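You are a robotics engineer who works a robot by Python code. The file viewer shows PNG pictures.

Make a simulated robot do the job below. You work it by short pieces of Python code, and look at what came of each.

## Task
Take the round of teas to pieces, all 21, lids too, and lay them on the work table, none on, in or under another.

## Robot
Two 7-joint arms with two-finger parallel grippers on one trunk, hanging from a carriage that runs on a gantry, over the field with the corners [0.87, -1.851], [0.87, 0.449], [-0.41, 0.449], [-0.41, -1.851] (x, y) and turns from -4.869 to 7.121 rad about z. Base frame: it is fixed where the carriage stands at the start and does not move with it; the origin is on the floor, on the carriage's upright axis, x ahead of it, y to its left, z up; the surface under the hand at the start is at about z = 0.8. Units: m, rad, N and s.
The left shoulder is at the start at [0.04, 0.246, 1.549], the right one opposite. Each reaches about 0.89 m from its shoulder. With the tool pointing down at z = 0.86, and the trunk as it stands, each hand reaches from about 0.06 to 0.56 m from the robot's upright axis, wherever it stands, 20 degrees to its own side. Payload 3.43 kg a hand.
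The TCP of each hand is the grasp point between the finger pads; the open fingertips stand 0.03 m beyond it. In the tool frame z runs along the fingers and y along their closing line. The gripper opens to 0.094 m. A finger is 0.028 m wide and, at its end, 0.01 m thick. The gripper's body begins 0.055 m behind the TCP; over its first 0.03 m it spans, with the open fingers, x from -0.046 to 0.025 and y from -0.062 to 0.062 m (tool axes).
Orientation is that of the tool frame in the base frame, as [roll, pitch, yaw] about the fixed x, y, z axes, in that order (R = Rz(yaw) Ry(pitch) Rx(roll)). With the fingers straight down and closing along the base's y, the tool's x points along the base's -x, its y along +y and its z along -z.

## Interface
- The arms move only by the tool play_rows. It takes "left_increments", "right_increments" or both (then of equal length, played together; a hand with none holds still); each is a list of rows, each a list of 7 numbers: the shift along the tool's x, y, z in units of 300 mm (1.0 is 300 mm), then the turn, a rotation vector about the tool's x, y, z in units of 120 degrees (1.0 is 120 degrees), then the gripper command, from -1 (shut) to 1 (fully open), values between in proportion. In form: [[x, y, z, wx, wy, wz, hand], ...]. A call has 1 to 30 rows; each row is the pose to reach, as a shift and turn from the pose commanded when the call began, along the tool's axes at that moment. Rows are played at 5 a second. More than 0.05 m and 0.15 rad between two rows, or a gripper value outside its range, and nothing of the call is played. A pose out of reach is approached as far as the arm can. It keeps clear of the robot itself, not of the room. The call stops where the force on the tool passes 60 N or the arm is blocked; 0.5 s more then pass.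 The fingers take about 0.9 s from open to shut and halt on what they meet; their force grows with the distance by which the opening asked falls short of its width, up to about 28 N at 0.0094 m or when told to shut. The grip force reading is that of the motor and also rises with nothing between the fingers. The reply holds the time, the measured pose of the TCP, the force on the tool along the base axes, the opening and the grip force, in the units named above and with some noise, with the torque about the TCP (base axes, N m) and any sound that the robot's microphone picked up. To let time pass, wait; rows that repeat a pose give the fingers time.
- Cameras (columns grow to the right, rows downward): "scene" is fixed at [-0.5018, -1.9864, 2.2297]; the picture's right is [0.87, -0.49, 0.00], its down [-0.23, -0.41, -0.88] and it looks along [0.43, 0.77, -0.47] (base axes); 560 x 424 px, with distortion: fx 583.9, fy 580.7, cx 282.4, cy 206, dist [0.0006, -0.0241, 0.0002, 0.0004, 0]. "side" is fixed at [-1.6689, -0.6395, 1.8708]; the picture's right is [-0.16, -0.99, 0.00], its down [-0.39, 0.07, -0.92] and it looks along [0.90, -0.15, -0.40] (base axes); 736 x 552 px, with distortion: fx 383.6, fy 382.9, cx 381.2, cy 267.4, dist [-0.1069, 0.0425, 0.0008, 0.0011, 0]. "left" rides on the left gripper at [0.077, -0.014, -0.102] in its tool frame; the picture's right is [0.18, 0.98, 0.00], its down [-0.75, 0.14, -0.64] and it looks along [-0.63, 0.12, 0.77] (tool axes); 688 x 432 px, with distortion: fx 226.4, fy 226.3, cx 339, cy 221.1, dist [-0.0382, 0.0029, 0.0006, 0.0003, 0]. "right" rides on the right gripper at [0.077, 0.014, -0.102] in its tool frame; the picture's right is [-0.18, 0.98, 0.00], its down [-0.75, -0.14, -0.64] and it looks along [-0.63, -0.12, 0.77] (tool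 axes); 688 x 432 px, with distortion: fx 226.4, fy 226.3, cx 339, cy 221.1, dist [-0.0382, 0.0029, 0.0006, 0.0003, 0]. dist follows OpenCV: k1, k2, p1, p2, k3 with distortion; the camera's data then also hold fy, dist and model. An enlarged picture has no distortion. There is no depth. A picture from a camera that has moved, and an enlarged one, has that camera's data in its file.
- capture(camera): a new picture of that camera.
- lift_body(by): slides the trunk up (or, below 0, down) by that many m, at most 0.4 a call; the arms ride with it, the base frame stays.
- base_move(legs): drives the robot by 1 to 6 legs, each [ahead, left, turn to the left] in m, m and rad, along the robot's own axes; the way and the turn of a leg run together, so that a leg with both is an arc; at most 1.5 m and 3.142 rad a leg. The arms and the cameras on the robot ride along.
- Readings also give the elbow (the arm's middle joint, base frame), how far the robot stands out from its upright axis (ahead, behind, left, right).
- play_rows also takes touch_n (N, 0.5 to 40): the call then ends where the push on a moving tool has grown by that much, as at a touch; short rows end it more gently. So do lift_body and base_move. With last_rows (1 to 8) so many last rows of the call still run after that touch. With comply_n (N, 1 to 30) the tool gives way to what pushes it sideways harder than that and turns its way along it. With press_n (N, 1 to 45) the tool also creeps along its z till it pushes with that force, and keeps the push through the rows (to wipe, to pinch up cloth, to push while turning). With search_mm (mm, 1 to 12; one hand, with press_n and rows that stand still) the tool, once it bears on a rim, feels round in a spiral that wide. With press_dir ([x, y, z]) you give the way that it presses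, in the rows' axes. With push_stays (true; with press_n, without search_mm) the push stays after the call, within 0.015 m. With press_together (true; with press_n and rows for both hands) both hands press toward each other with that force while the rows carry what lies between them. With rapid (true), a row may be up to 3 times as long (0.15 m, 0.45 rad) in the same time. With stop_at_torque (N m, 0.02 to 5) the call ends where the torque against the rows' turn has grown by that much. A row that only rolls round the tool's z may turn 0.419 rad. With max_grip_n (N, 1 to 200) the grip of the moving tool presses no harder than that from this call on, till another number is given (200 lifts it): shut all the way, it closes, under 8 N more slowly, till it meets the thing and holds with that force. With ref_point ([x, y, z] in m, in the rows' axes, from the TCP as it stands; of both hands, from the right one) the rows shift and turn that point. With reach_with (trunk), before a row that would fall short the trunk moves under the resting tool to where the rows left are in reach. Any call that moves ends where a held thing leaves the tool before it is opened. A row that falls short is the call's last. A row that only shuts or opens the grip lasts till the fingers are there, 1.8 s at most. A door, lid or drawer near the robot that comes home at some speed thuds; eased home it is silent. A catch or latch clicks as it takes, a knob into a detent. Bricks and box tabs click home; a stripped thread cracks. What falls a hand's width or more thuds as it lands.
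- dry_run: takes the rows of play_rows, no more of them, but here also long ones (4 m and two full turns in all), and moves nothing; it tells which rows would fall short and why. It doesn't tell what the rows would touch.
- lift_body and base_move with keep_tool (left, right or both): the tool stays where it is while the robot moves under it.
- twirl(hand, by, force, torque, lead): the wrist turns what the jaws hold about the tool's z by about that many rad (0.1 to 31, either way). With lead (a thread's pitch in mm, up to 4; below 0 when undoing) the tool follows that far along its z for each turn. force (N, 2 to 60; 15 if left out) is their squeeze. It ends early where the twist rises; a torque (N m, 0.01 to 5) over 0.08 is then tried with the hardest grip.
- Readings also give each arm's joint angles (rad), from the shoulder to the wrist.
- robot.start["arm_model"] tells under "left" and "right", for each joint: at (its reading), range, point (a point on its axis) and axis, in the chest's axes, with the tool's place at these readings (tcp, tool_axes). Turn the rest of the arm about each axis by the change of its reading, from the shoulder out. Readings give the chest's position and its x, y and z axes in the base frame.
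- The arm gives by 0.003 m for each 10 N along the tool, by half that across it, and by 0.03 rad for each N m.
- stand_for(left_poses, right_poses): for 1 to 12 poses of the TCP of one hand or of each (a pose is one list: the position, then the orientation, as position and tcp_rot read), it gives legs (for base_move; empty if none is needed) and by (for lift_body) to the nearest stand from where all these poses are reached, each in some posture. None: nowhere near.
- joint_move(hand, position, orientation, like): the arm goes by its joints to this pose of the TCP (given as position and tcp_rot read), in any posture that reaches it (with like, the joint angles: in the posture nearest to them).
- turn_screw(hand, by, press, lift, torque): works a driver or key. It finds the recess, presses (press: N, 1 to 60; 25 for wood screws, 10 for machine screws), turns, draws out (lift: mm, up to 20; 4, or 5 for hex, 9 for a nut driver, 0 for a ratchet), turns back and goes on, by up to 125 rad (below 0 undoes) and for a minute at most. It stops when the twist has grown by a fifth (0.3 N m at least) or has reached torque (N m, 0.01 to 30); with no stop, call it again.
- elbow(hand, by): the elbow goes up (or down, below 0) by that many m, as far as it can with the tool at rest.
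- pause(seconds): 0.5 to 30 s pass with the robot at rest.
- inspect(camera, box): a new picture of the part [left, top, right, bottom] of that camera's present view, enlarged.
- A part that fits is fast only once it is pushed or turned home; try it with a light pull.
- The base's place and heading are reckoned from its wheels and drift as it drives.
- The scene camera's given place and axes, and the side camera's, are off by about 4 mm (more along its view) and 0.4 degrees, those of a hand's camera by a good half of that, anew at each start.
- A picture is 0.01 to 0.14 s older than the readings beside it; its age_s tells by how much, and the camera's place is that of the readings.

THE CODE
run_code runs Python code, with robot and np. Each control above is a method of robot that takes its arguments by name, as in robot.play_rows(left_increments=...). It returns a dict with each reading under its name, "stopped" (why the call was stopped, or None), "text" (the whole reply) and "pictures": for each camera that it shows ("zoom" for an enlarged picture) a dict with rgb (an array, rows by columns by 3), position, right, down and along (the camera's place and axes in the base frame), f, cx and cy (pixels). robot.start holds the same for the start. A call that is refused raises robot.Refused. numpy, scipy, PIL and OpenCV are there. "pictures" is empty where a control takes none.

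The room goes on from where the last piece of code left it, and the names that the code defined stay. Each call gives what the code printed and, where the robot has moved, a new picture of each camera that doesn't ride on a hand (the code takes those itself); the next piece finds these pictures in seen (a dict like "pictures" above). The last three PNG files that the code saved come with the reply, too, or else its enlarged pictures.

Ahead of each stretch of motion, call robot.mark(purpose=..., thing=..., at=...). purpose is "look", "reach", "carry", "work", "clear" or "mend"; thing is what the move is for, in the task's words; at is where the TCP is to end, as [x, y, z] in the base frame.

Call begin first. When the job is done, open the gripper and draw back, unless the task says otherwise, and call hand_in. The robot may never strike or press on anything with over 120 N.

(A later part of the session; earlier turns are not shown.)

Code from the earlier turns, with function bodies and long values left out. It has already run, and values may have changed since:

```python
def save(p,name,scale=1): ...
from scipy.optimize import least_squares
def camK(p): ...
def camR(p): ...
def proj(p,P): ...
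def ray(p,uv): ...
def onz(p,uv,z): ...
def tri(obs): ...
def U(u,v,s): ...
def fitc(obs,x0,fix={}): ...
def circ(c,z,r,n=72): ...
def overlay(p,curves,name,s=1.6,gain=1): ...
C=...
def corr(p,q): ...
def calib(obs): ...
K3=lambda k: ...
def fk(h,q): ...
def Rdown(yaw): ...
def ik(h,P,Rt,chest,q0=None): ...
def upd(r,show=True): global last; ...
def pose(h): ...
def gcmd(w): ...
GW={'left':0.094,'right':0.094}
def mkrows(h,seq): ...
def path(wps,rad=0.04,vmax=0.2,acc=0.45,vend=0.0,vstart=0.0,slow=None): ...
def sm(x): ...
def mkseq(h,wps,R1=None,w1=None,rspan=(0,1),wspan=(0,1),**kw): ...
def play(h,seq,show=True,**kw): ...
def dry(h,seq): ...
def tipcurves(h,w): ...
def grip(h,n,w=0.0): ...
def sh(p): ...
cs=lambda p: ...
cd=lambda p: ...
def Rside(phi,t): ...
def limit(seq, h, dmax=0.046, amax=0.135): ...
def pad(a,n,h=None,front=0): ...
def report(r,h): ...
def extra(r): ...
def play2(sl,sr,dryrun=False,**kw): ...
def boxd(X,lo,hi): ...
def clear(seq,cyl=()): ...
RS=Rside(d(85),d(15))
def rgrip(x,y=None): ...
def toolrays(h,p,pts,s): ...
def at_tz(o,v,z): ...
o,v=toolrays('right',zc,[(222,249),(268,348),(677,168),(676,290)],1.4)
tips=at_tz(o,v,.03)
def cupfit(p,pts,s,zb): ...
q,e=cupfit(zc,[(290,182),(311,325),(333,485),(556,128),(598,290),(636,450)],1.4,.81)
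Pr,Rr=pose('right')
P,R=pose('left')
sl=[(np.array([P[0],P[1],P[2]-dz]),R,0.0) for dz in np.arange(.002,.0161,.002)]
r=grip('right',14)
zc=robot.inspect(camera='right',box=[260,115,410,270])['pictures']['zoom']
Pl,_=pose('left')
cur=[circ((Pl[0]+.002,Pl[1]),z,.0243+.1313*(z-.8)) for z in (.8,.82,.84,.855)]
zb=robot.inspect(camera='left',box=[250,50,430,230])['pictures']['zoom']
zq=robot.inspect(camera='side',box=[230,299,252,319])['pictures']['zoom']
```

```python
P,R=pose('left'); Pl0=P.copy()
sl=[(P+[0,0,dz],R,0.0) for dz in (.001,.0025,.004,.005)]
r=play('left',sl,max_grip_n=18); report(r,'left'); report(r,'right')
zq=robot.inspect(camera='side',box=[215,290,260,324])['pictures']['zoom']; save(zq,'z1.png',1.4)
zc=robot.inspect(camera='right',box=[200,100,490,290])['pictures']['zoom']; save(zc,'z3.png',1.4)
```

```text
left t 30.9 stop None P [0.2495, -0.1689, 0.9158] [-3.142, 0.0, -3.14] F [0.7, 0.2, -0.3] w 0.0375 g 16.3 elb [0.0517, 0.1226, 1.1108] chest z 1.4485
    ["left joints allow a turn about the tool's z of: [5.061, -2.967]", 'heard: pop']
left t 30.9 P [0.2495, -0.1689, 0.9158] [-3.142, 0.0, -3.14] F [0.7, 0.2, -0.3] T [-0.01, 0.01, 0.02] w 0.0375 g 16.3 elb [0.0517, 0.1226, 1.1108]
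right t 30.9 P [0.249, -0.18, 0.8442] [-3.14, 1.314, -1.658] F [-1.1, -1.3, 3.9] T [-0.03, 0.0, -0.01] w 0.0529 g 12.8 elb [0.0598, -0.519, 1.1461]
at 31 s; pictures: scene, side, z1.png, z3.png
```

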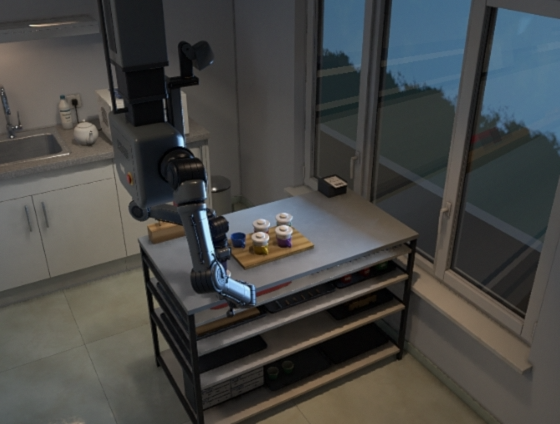

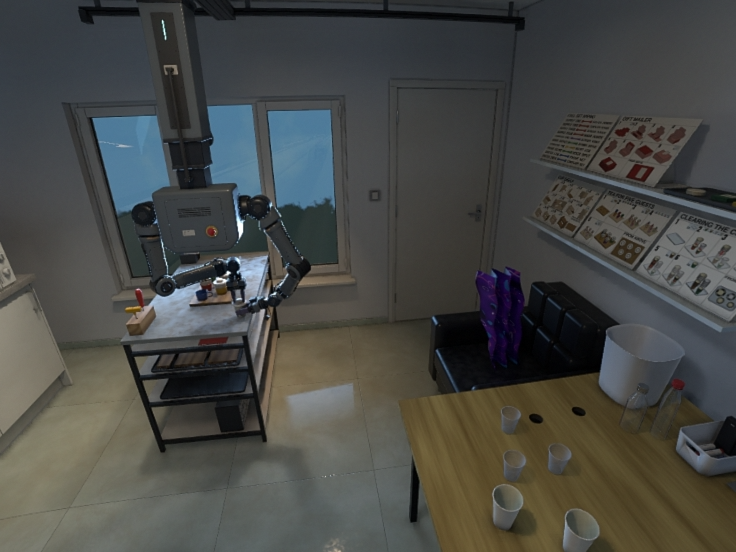

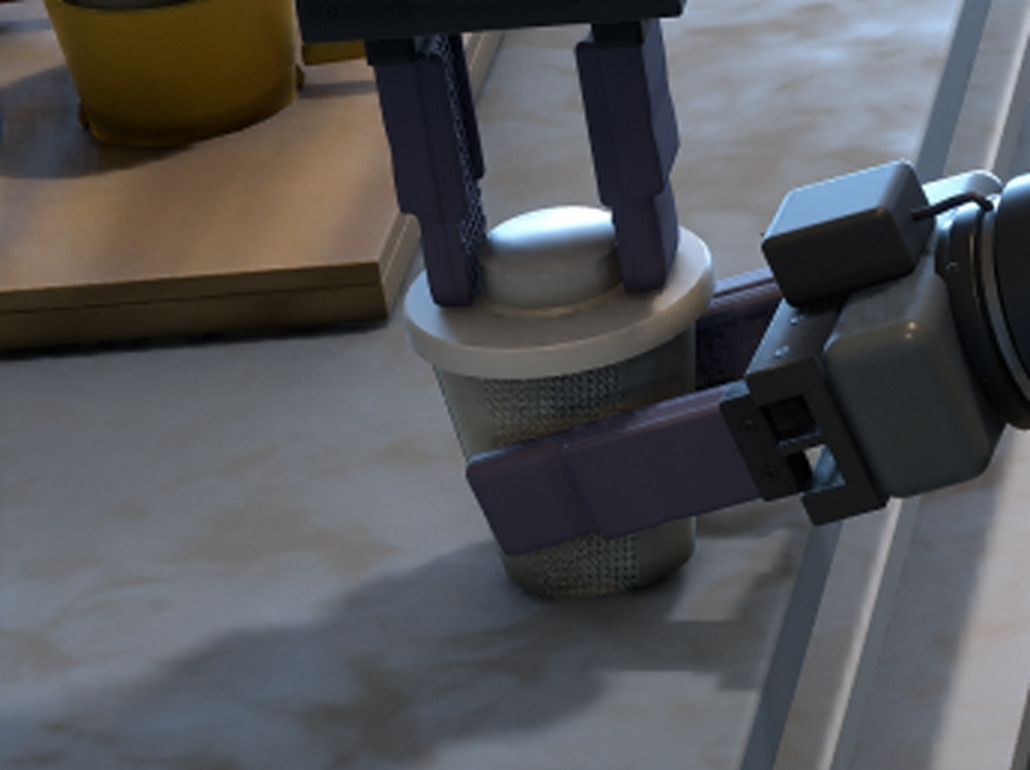

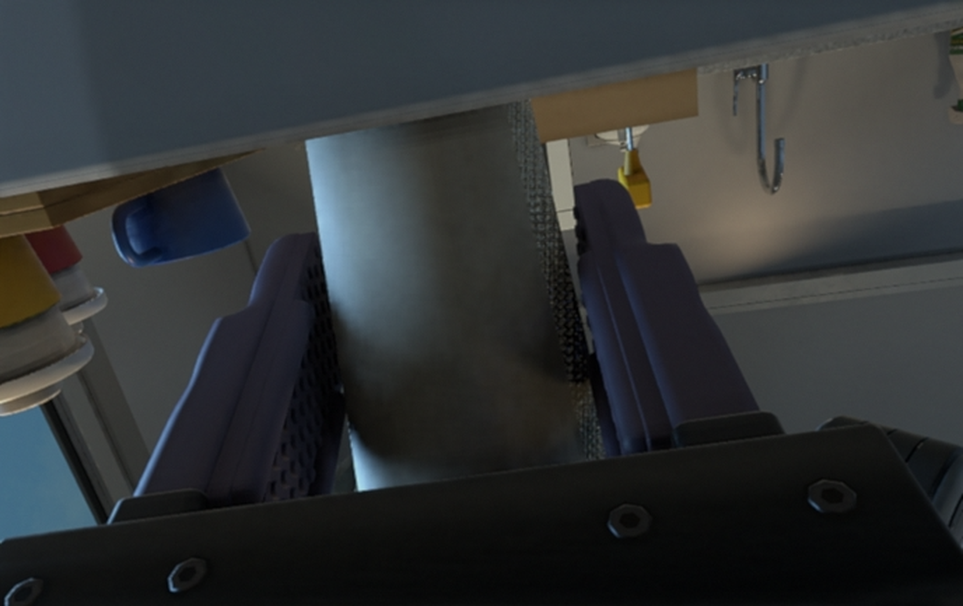

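```python
robot.mark(purpose='carry',thing='lid of the blue tea',at=[0.20,0.17,0.84])
P,R=pose('left'); Pr,Rr=pose('right')
sl=mkseq('left',[(P[0],P[1],0.965),(P[0]-.01,P[1]+.07,0.965)],rad=.03,vmax=.12,acc=.3)
sr=[(Pr,Rr,0.060),(Pr,Rr,0.066),(Pr,Rr,0.074)]
r=play2(sl,sr)
zq=robot.inspect(camera='side',box=[212,290,260,326])['pictures']['zoom']; save(zq,'z1.png',1.4)
zb=robot.inspect(camera='left',box=[140,40,460,280])['pictures']['zoom']; save(zb,'z2.png',1.5)
zc=robot.inspect(camera='right',box=[200,100,490,290])['pictures']['zoom']; save(zc,'z3.png',1.4)
```

```text
left t 33.0 P [0.2415, -0.0966, 0.9641] [-3.14, 0.0, -3.14] F [-0.3, 0.1, -0.3] T [0.01, 0.0, -0.02] w 0.0375 g 16.2 elb [-0.0164, 0.1439, 1.1217]
right t 33.0 P [0.2489, -0.18, 0.8429] [3.136, 1.31, -1.664] F [-0.3, 0.5, 0.3] T [-0.02, 0.01, 0.01] w 0.0741 g 0.1 elb [0.0606, -0.5198, 1.1427]
    chest [0.0311, -0.1237, 1.4485]
at 33 s; pictures: scene, side, z1.png, z2.png, z3.png
```

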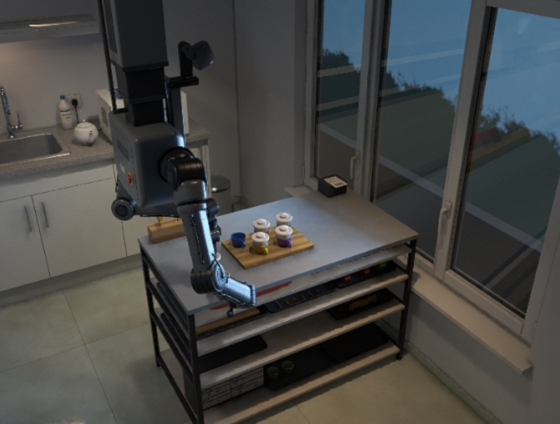

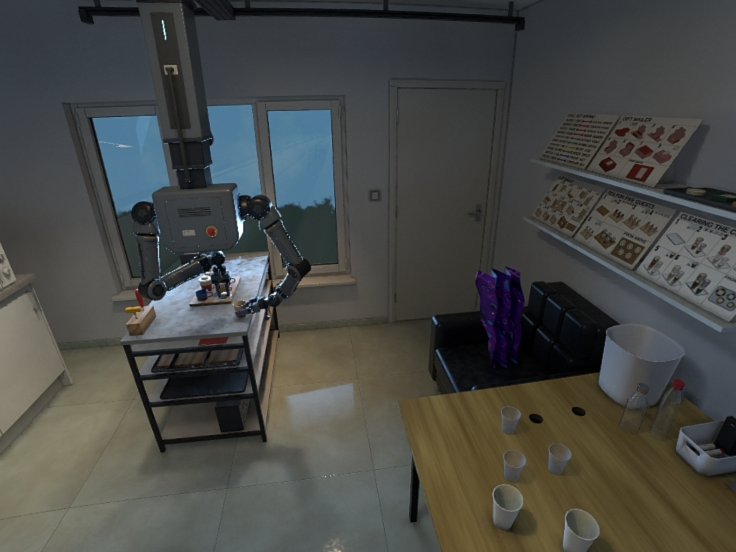

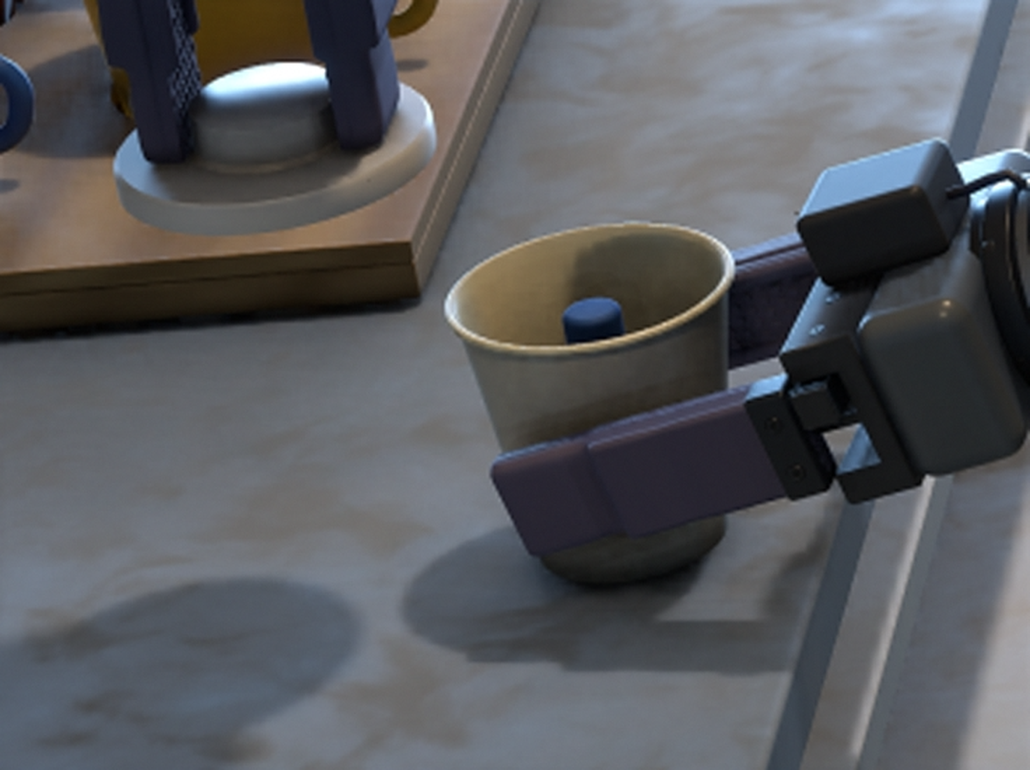

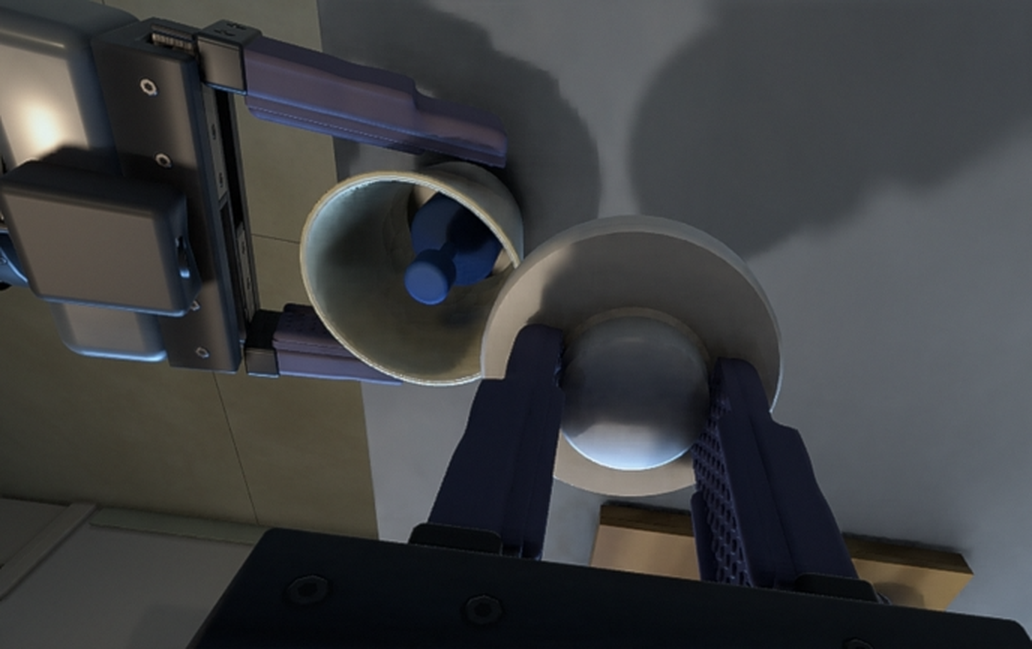

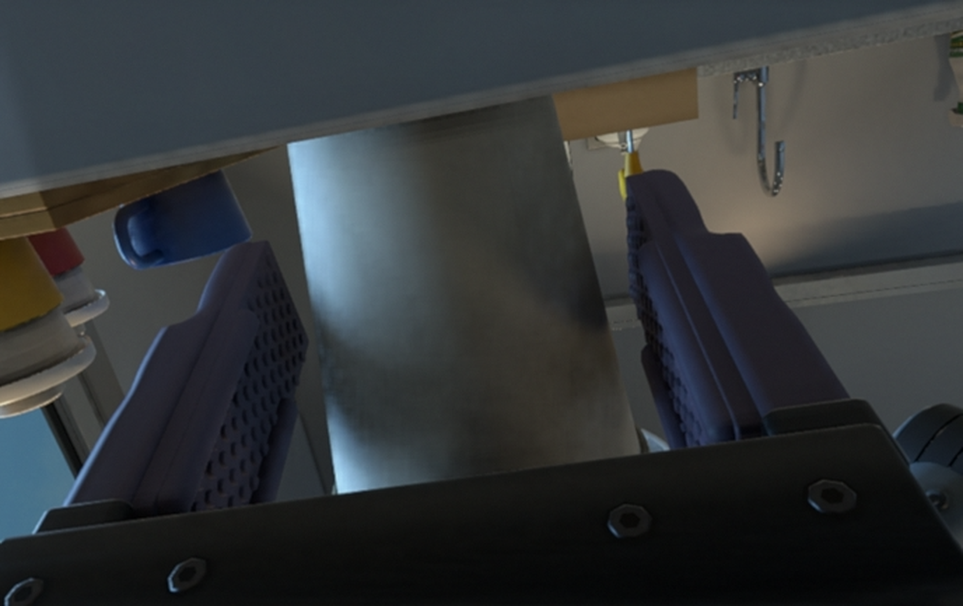

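```python
zi=robot.inspect(camera='left',box=[215,90,325,185])['pictures']['zoom']; overlay(zi,[],'z1.png',1.5,gain=2.0)
Kn,e=tri([(zb,U(427,283,1.5)),(cd(zq),U(592,306,1.4))]); print(Kn,e)
rim=[(303,255),(318,205),(360,177),(420,178),(470,203),(510,250),(320,315),(365,365),(430,383),(470,379)]
print(fitc([(zb,1.5,rim)],[.25,-.168,.875,.036],fix={'z':.875}))
zq3=robot.inspect(camera='side',box=[230,297,250,313])['pictures']['zoom']
overlay(cd(zq3),[circ((.2505,-.168),.875,.036),circ((.2505,-.168),.80,.0243),circ((.2505,-.168),.86,.007)],'z2.png',1.2,gain=1.5)
```

```text
[ 0.2489 -0.1674  0.8703] [0.0031598020590871342, 0.003159802059087255]
(array([ 0.2487, -0.1672,  0.875 ,  0.0353]), 0.0005)
at 33 s; pictures: z1.png, z2.png
```

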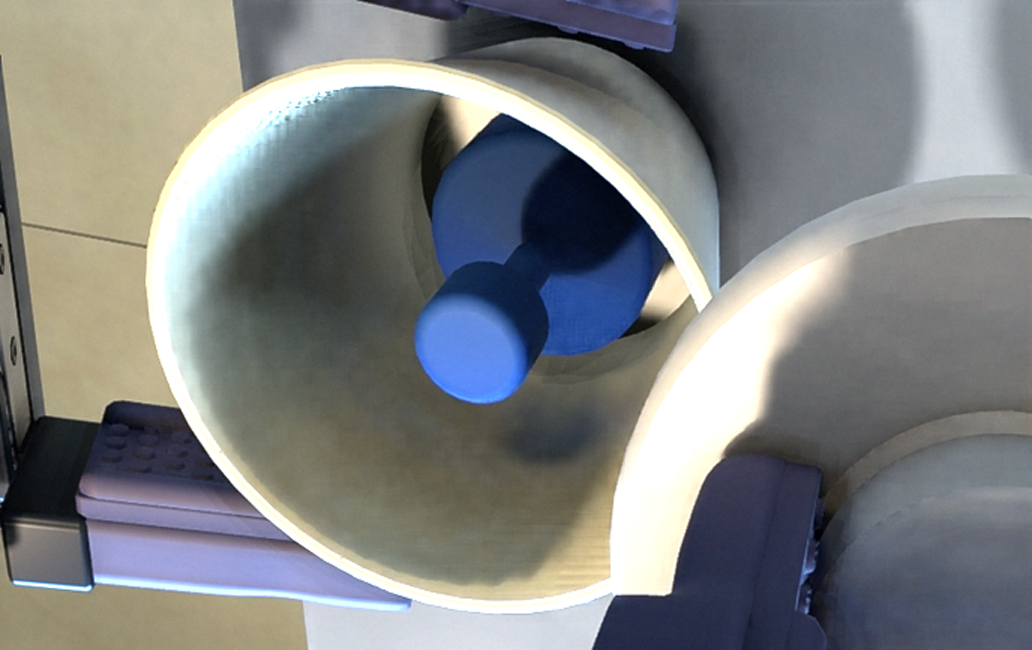

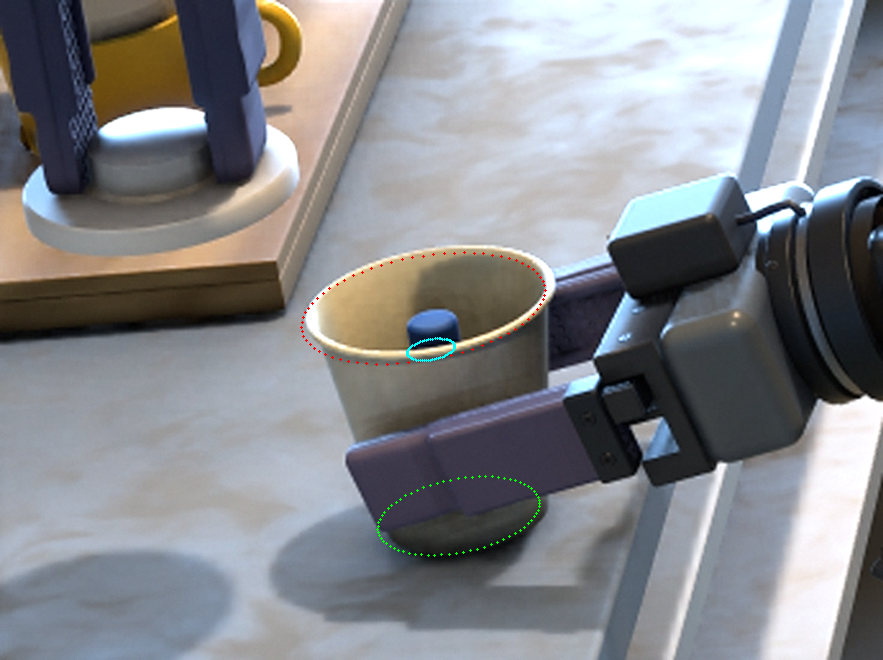

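```python
def setdown(h,depth=.016,step=.002,n=2.5,w=0.0):
    P,R=pose(h)
    return play(h,[(np.array([P[0],P[1],P[2]-dz]),R,w) for dz in np.arange(step,depth+1e-6,step)],touch_n=n)
LID={'blue':(0.20,-0.05)}
robot.mark(purpose='carry',thing='lid of the blue tea',at=[*LID['blue'],0.84])
sl=mkseq('left',[(*LID['blue'],0.94),(*LID['blue'],0.846)],R1=Rdown(0),rad=.05,vmax=.16,acc=.35)
t=dry('left',sl); print(t)
if 'every row' in t:
    play('left',sl); setdown('left')
zq=robot.inspect(camera='side',box=[200,290,260,335])['pictures']['zoom']; save(zq,'z1.png',1.4)
```

```text
every row is in reach
left t 35.0 stop None P [0.1978, -0.0521, 0.847] [-3.14, 0.0, -3.14] F [-0.2, -1.1, -0.4] w 0.0375 g 15.9 elb [0.0232, 0.2396, 1.1337] chest z 1.4486
    ["left joints allow a turn about the tool's z of: [6.283, -3.491]"]
left t 36.6 stop stopped in row 6 (left hand): the force on the tool changed by as much as was asked; the commanded pose now lies on the row's line, as far along as the tool got P [0.1994, -0.0508, 0.838] [-3.14, 0.0, -3.14] F [0.5, -0.1, 0.7] w 0.0375 g 16.1 elb [0.0293, 0.2441, 1.1307] chest z 1.4486
    ["left joints allow a turn about the tool's z of: [6.283, -3.491]", "stopped in row 6 (left hand): the force on the tool changed by as much as was asked; the commanded pose now lies on the row's line, as far along as the tool got"]
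at 37 s; pictures: scene, side, z1.png
```

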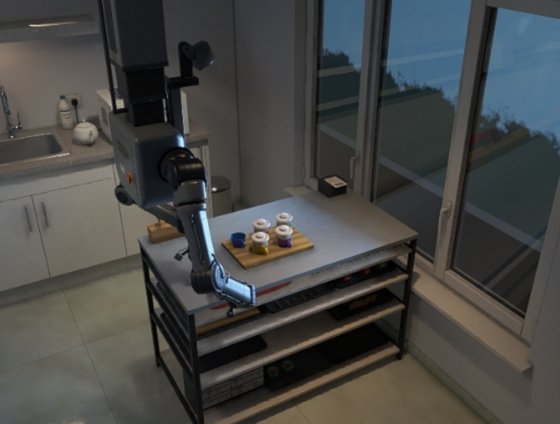

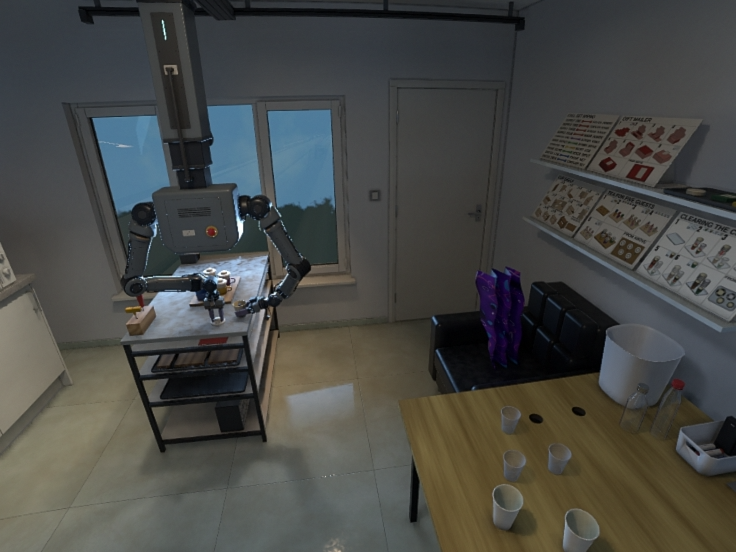

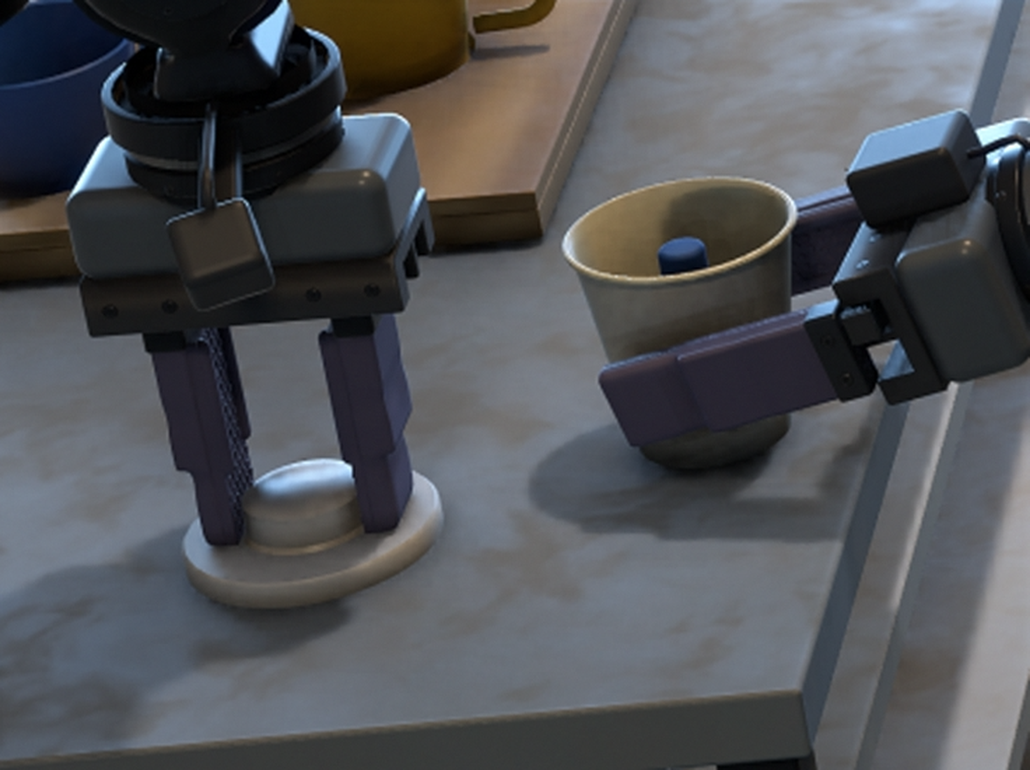

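```python
def release_go(h,wopen,wps,R1=None,w1=None,wspan=(.3,.8),**kw):
    P,R=pose(h); w0=GW[h]; GW[h]=wopen
    s=[(P,R,wopen)]+mkseq(h,wps,R1=R1,w1=w1,wspan=wspan,**kw); GW[h]=w0
    return s
IP=np.array([.2495,-.168])
robot.mark(purpose='reach',thing='infuser of the blue tea',at=[*map(float,IP),0.888])
P,R=pose('left')
sl=release_go('left',0.052,[(P[0],P[1],.935),(*IP,.94),(*IP,.913)],R1=Rdown(0),w1=.027,rad=[.05,.025],vmax=.18,acc=.35)
t=dry('left',sl); print(len(sl),t)
if 'every row' in t: play('left',sl)
zi=robot.inspect(camera='left',box=[270,110,410,250])['pictures']['zoom']
overlay(zi,[circ(IP,.875,.0355),circ(IP,.869,.007)]+tipcurves('left',.027),'z1.png',1.5,gain=1.8)
zq=robot.inspect(camera='side',box=[205,285,260,330])['pictures']['zoom']; save(zq,'z2.png',1.4)
```

```text
11 every row is in reach
left t 40.0 stop None P [0.2483, -0.1705, 0.9126] [3.14, -0.001, 3.136] F [0.1, -0.4, -0.2] w 0.0316 g 0.1 elb [0.0496, 0.1224, 1.1103] chest z 1.4486
    ["left joints allow a turn about the tool's z of: [5.061, -2.967]"]
at 40 s; pictures: scene, side, z1.png, z2.png
```

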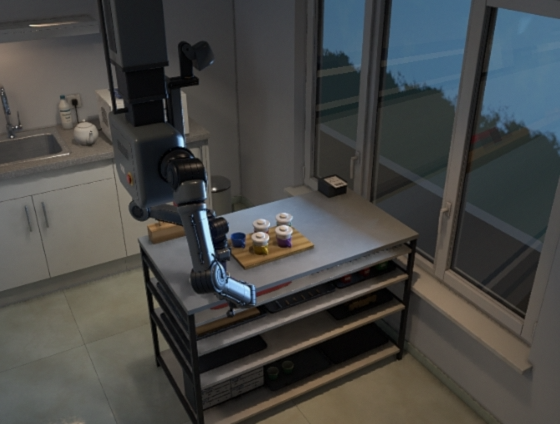

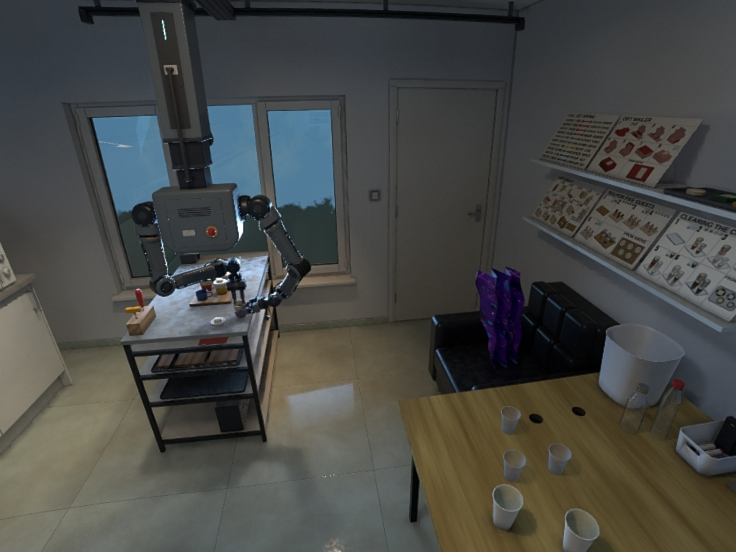

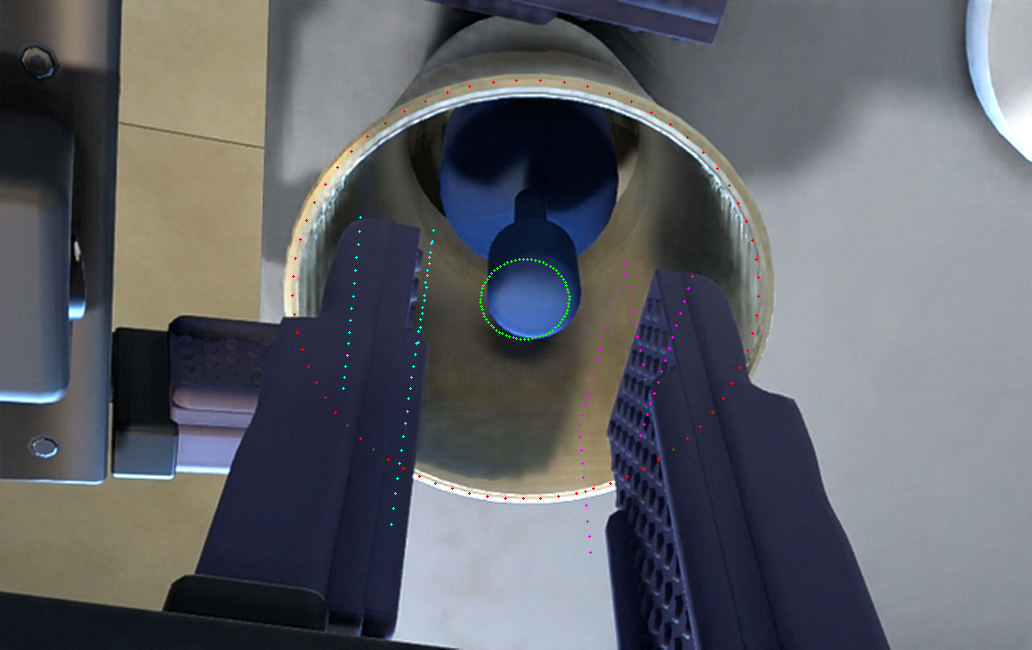

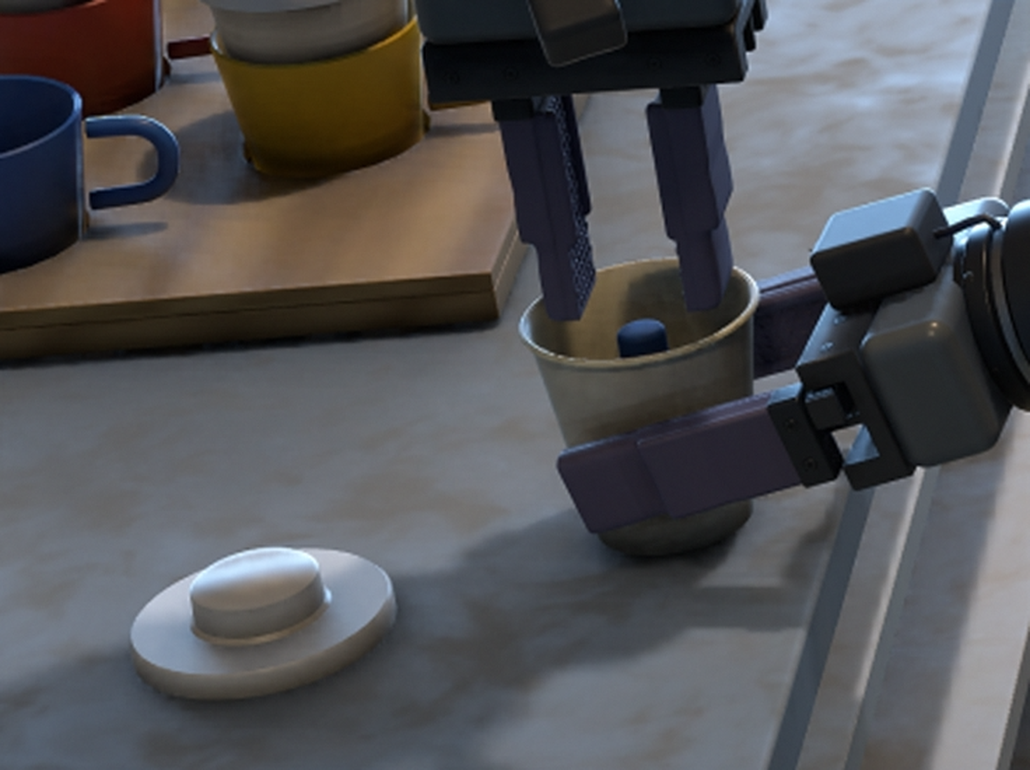

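```python
IP=np.array([.2495,-.1685])
sl=[(q,R_,0.0235) for q,R_,_ in mkseq('left',[(*IP,.905),(*IP,.888)],R1=Rdown(0),rad=.005,vmax=.025)]
r=play('left',sl,touch_n=3)
if r['stopped'] is None:
    r=grip('left',8)
zi=robot.inspect(camera='left',box=[270,110,410,250])['pictures']['zoom']; overlay(zi,[],'z1.png',1.5,gain=1.8)
zq=robot.inspect(camera='side',box=[215,285,260,322])['pictures']['zoom']; save(zq,'z2.png',1.3)
```

```text
left t 41.9 stop None P [0.2495, -0.1672, 0.8884] [3.136, -0.001, -3.137] F [-0.3, -0.4, 0.2] w 0.024 g 0.2 elb [0.062, 0.1309, 1.1075] chest z 1.4486
    ["left joints allow a turn about the tool's z of: [5.236, -3.142]"]
left t 43.1 stop None P [0.2494, -0.1673, 0.8884] [3.136, -0.001, -3.137] F [-0.4, 1.2, 0.8] w 0.0142 g 6.6 elb [0.062, 0.1309, 1.1075] chest z 1.4486
    ["left joints allow a turn about the tool's z of: [5.236, -3.142]"]
at 43 s; pictures: scene, side, z1.png, z2.png
```

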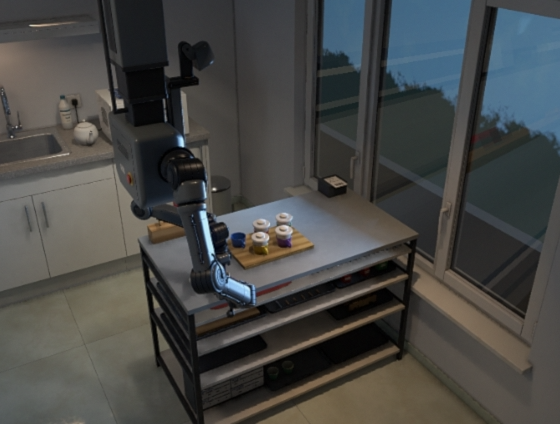

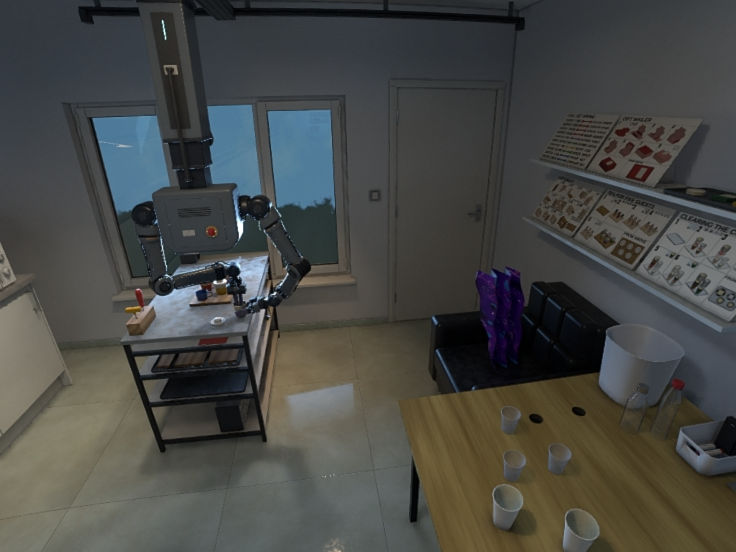

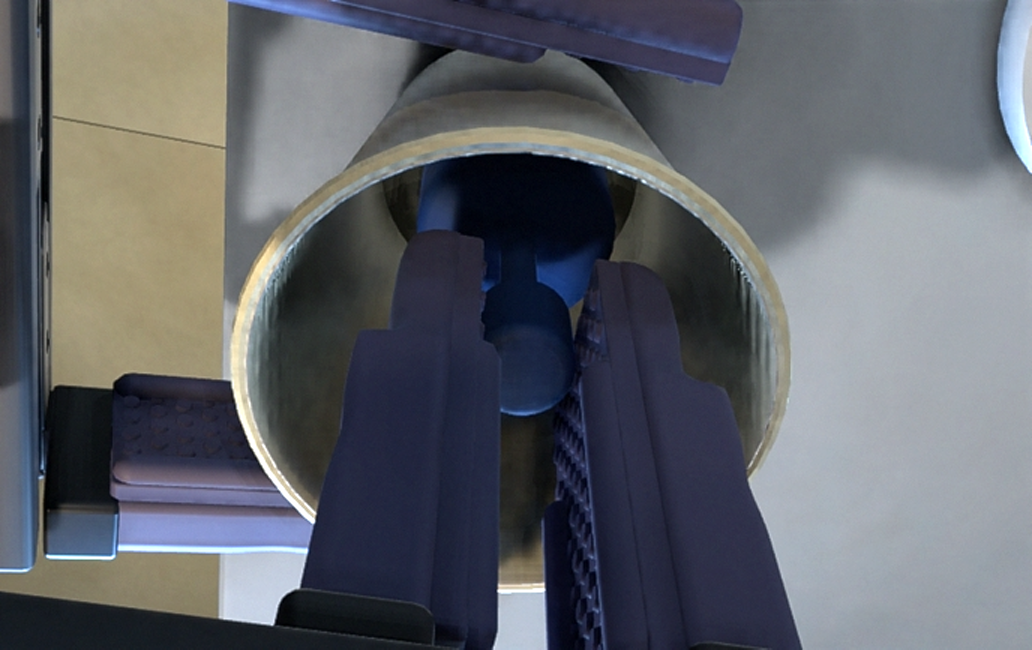

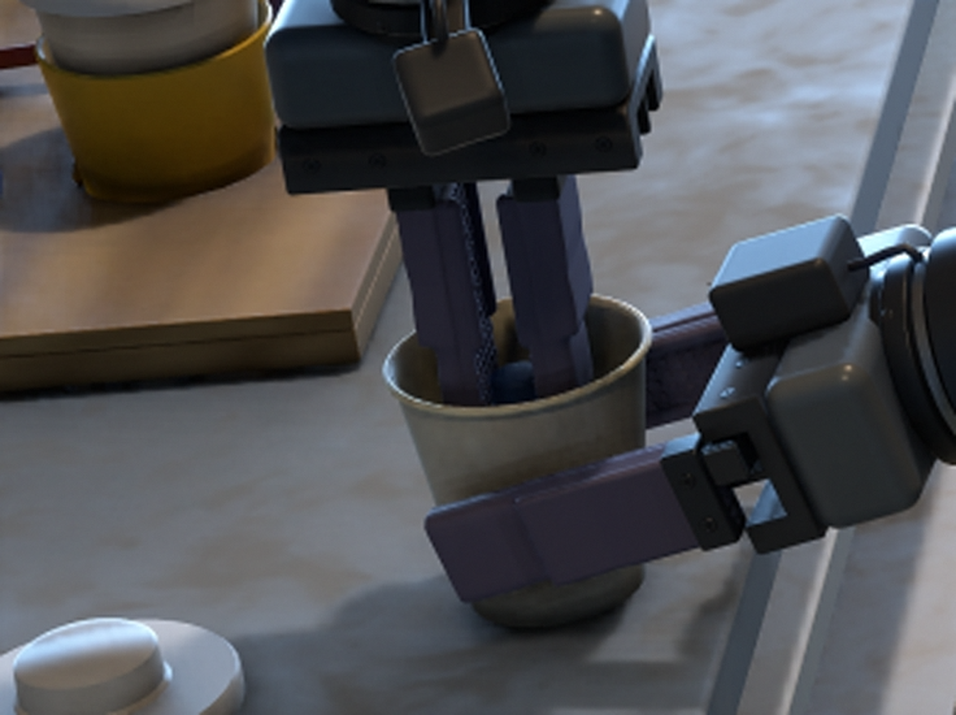

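```python
INF={'blue':(0.20,0.045)}
CUP={'blue':(0.25,-0.168)}
def rshift(x,y=-0.168,w=0.088,back=.075):
    Pr,Rr=pose('right'); G=rgrip(x,y); b=np.array([RS[0,2],RS[1,2],0]); b/=np.linalg.norm(b)
    s=mkseq('right',[Pr-back*b,G-back*b,G],R1=RS,rad=.025,vmax=.12,acc=.3)
    return [(q,R_,w) for q,R_,_ in s]
robot.mark(purpose='carry',thing='infuser of the blue tea',at=[*INF['blue'],0.885])
P,R=pose('left')
sl=mkseq('left',[(P[0],P[1],.99),(*INF['blue'],.975),(*INF['blue'],.893)],R1=Rdown(0),rad=[.025,.06],vmax=.17,acc=.3)
sr=pad(rshift(.36),0,'right',front=5)
print(len(sl),len(sr),clear(sr,[(*CUP['blue'],.033,.876)]))
t=play2(sl,sr,dryrun=True); print(t)
if 'short' not in t:
    play2(sl,sr); setdown('left',n=2)
zq=robot.inspect(camera='side',box=[185,285,265,340])['pictures']['zoom']; save(zq,'z1.png',1.4)
```

```text
15 18 [0.015 0.015 0.015 0.015 0.015 0.014 0.014 0.021 0.022 0.022 0.017 0.017 0.022 0.022 0.017 0.017 0.017 0.017]
every row is in reach
left t 47.2 P [0.1996, 0.0461, 0.894] [-3.14, 0.008, 3.136] F [-0.2, 0.1, -0.3] T [-0.01, 0.01, 0.02] w 0.0142 g 6.7 elb [-0.0882, 0.2385, 1.1682]
right t 47.2 P [0.3579, -0.1805, 0.8439] [3.136, 1.312, -1.663] F [0.6, 0.9, 0.0] T [-0.02, 0.01, 0.0] w 0.0881 g 0.1 elb [0.1485, -0.4922, 1.1435]
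    chest [0.0305, -0.1226, 1.4487]
left t 48.7 stop stopped in row 5 (left hand): the force on the tool changed by as much as was asked; the commanded pose now lies on the row's line, as far along as the tool got P [0.2009, 0.0456, 0.8849] [-3.14, 0.008, 3.136] F [1.0, -0.4, -0.1] w 0.0141 g 6.5 elb [-0.0849, 0.241, 1.1688] chest z 1.4487
    ["left joints allow a turn about the tool's z of: [6.109, -3.84]", "stopped in row 5 (left hand): the force on the tool changed by as much as was asked; the commanded pose now lies on the row's line, as far along as the tool got"]
at 49 s; pictures: scene, side, z1.png
```

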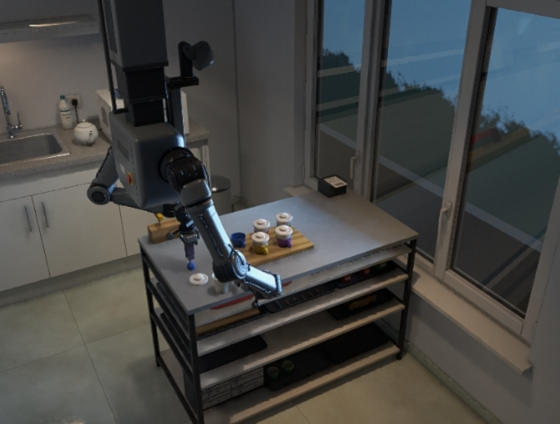

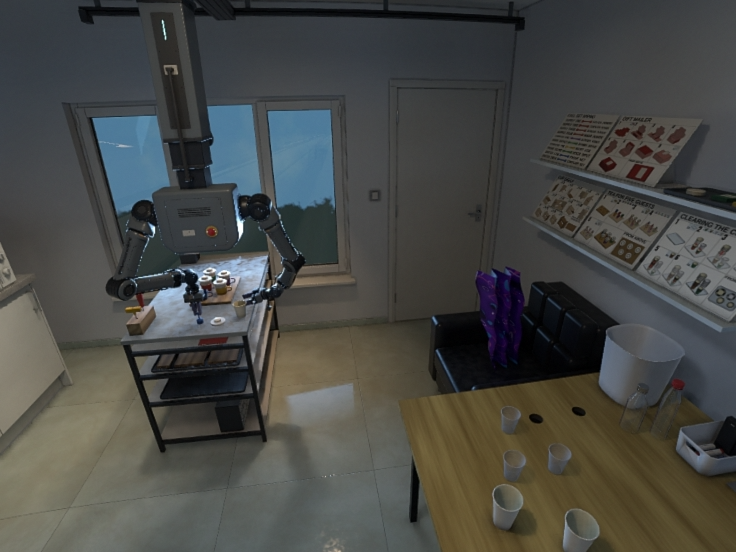

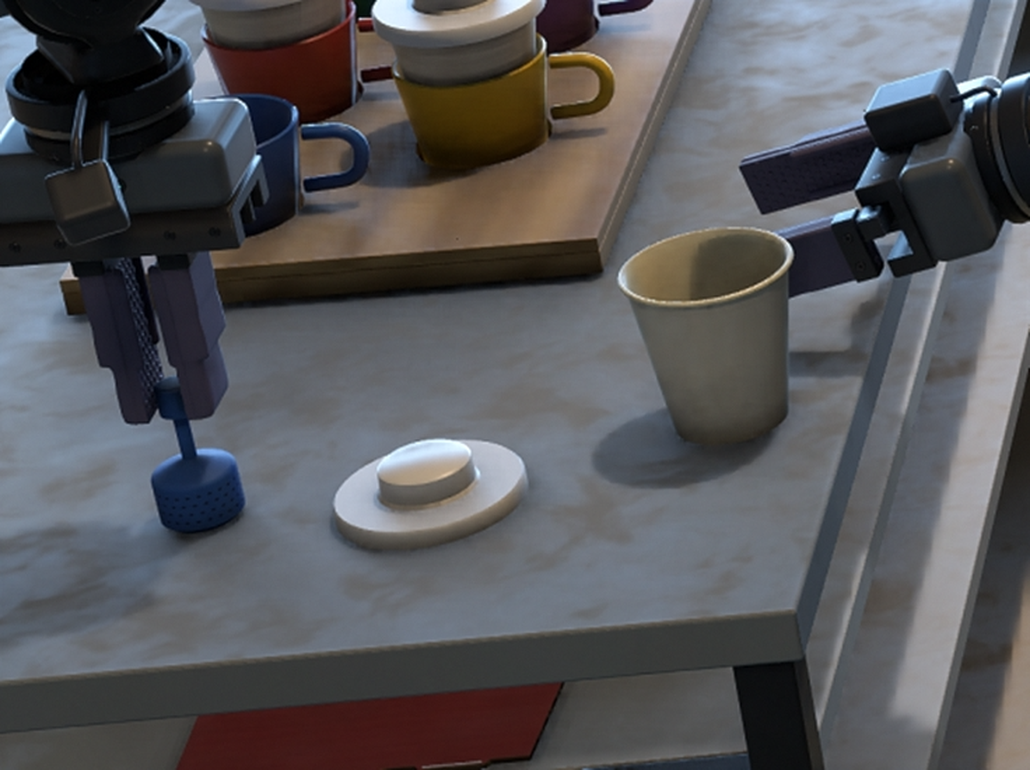

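```python
from scipy.ndimage import gaussian_filter, map_coordinates
def autofit(p,c0,circles,span=.007,step=.0005,arc=None):
    g=np.log(gaussian_filter(np.asarray(p['rgb']).astype(float),(1.2,1.2,0))+12)
    gy,gx=np.gradient(g,axis=(0,1)); H,W=g.shape[:2]; best=(-1,None)
    for dx in np.arange(-span,span+1e-9,step):
        for dy in np.arange(-span,span+1e-9,step):
            s=0
            for z,r in circles:
                uv=proj(p,circ((c0[0]+dx,c0[1]+dy),z,r,91)); t=np.gradient(uv,axis=0); n=np.c_[t[:,1],-t[:,0]]; n/=np.linalg.norm(n,axis=1,keepdims=True)
                ok=(uv[:,0]>1)&(uv[:,0]<W-2)&(uv[:,1]>1)&(uv[:,1]<H-2); u=np.rint(uv[ok]).astype(int)
                e=np.abs(gx[u[:,1],u[:,0]]*n[ok,:1]+gy[u[:,1],u[:,0]]*n[ok,1:]).max(1)
                s+=np.minimum(e,.04).sum()
            if s>best[0]: best=(s,np.array([c0[0]+dx,c0[1]+dy]))
    return best[1]
def release_go(h,wopen,wps,R1=None,w1=None,wat=.35,**kw):
    P,R=pose(h); s=mkseq(h,wps,R1=R1,**kw); n=len(s)
    return [(P,R,wopen)]+[(q,R_,wopen if (w1 is None or i<wat*n) else w1) for i,(q,R_,_) in enumerate(s)]
CAMY=np.array([0,-.0013])
LIDC=[(.8975,.0385),(.9085,.0188)]
def look_lid(k):
    p=robot.inspect(camera='left',box=[250,100,430,250])['pictures']['zoom']
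    c=autofit(p,C[k],LIDC); print(k,'seen at',c,'was',C[k])
    overlay(p,[circ(c,z,r) for z,r in LIDC],'z1.png',1.5,gain=1.4); return c+CAMY
k='yellow'
robot.mark(purpose='reach',thing='lid of the yellow tea',at=[*map(float,C[k]),0.93])
P,R=pose('left')
sl=release_go('left',0.034,[(P[0],P[1],.965),(*C[k],.985),(*C[k],.95)],R1=Rdown(0),w1=.054,rad=[.04,.035],vmax=.2,acc=.35)
t=dry('left',sl); print(len(sl),t)
if 'every row' in t: play('left',sl)
cy=look_lid(k)
zq=robot.inspect(camera='side',box=[185,265,265,340])['pictures']['zoom']; save(zq,'z2.png',1.3)
```

```text
15 every row is in reach
left t 52.7 stop None P [0.5138, -0.0119, 0.9498] [-3.141, -0.007, -3.139] F [0.6, 0.9, 0.9] w 0.0542 g 0.0 elb [0.1704, 0.0848, 1.1278] chest z 1.4487
    ["left joints allow a turn about the tool's z of: [4.363, -3.84]"]
yellow seen at [ 0.5127 -0.0075] was [ 0.5132 -0.0125]
at 53 s; pictures: scene, side, z1.png, z2.png
```

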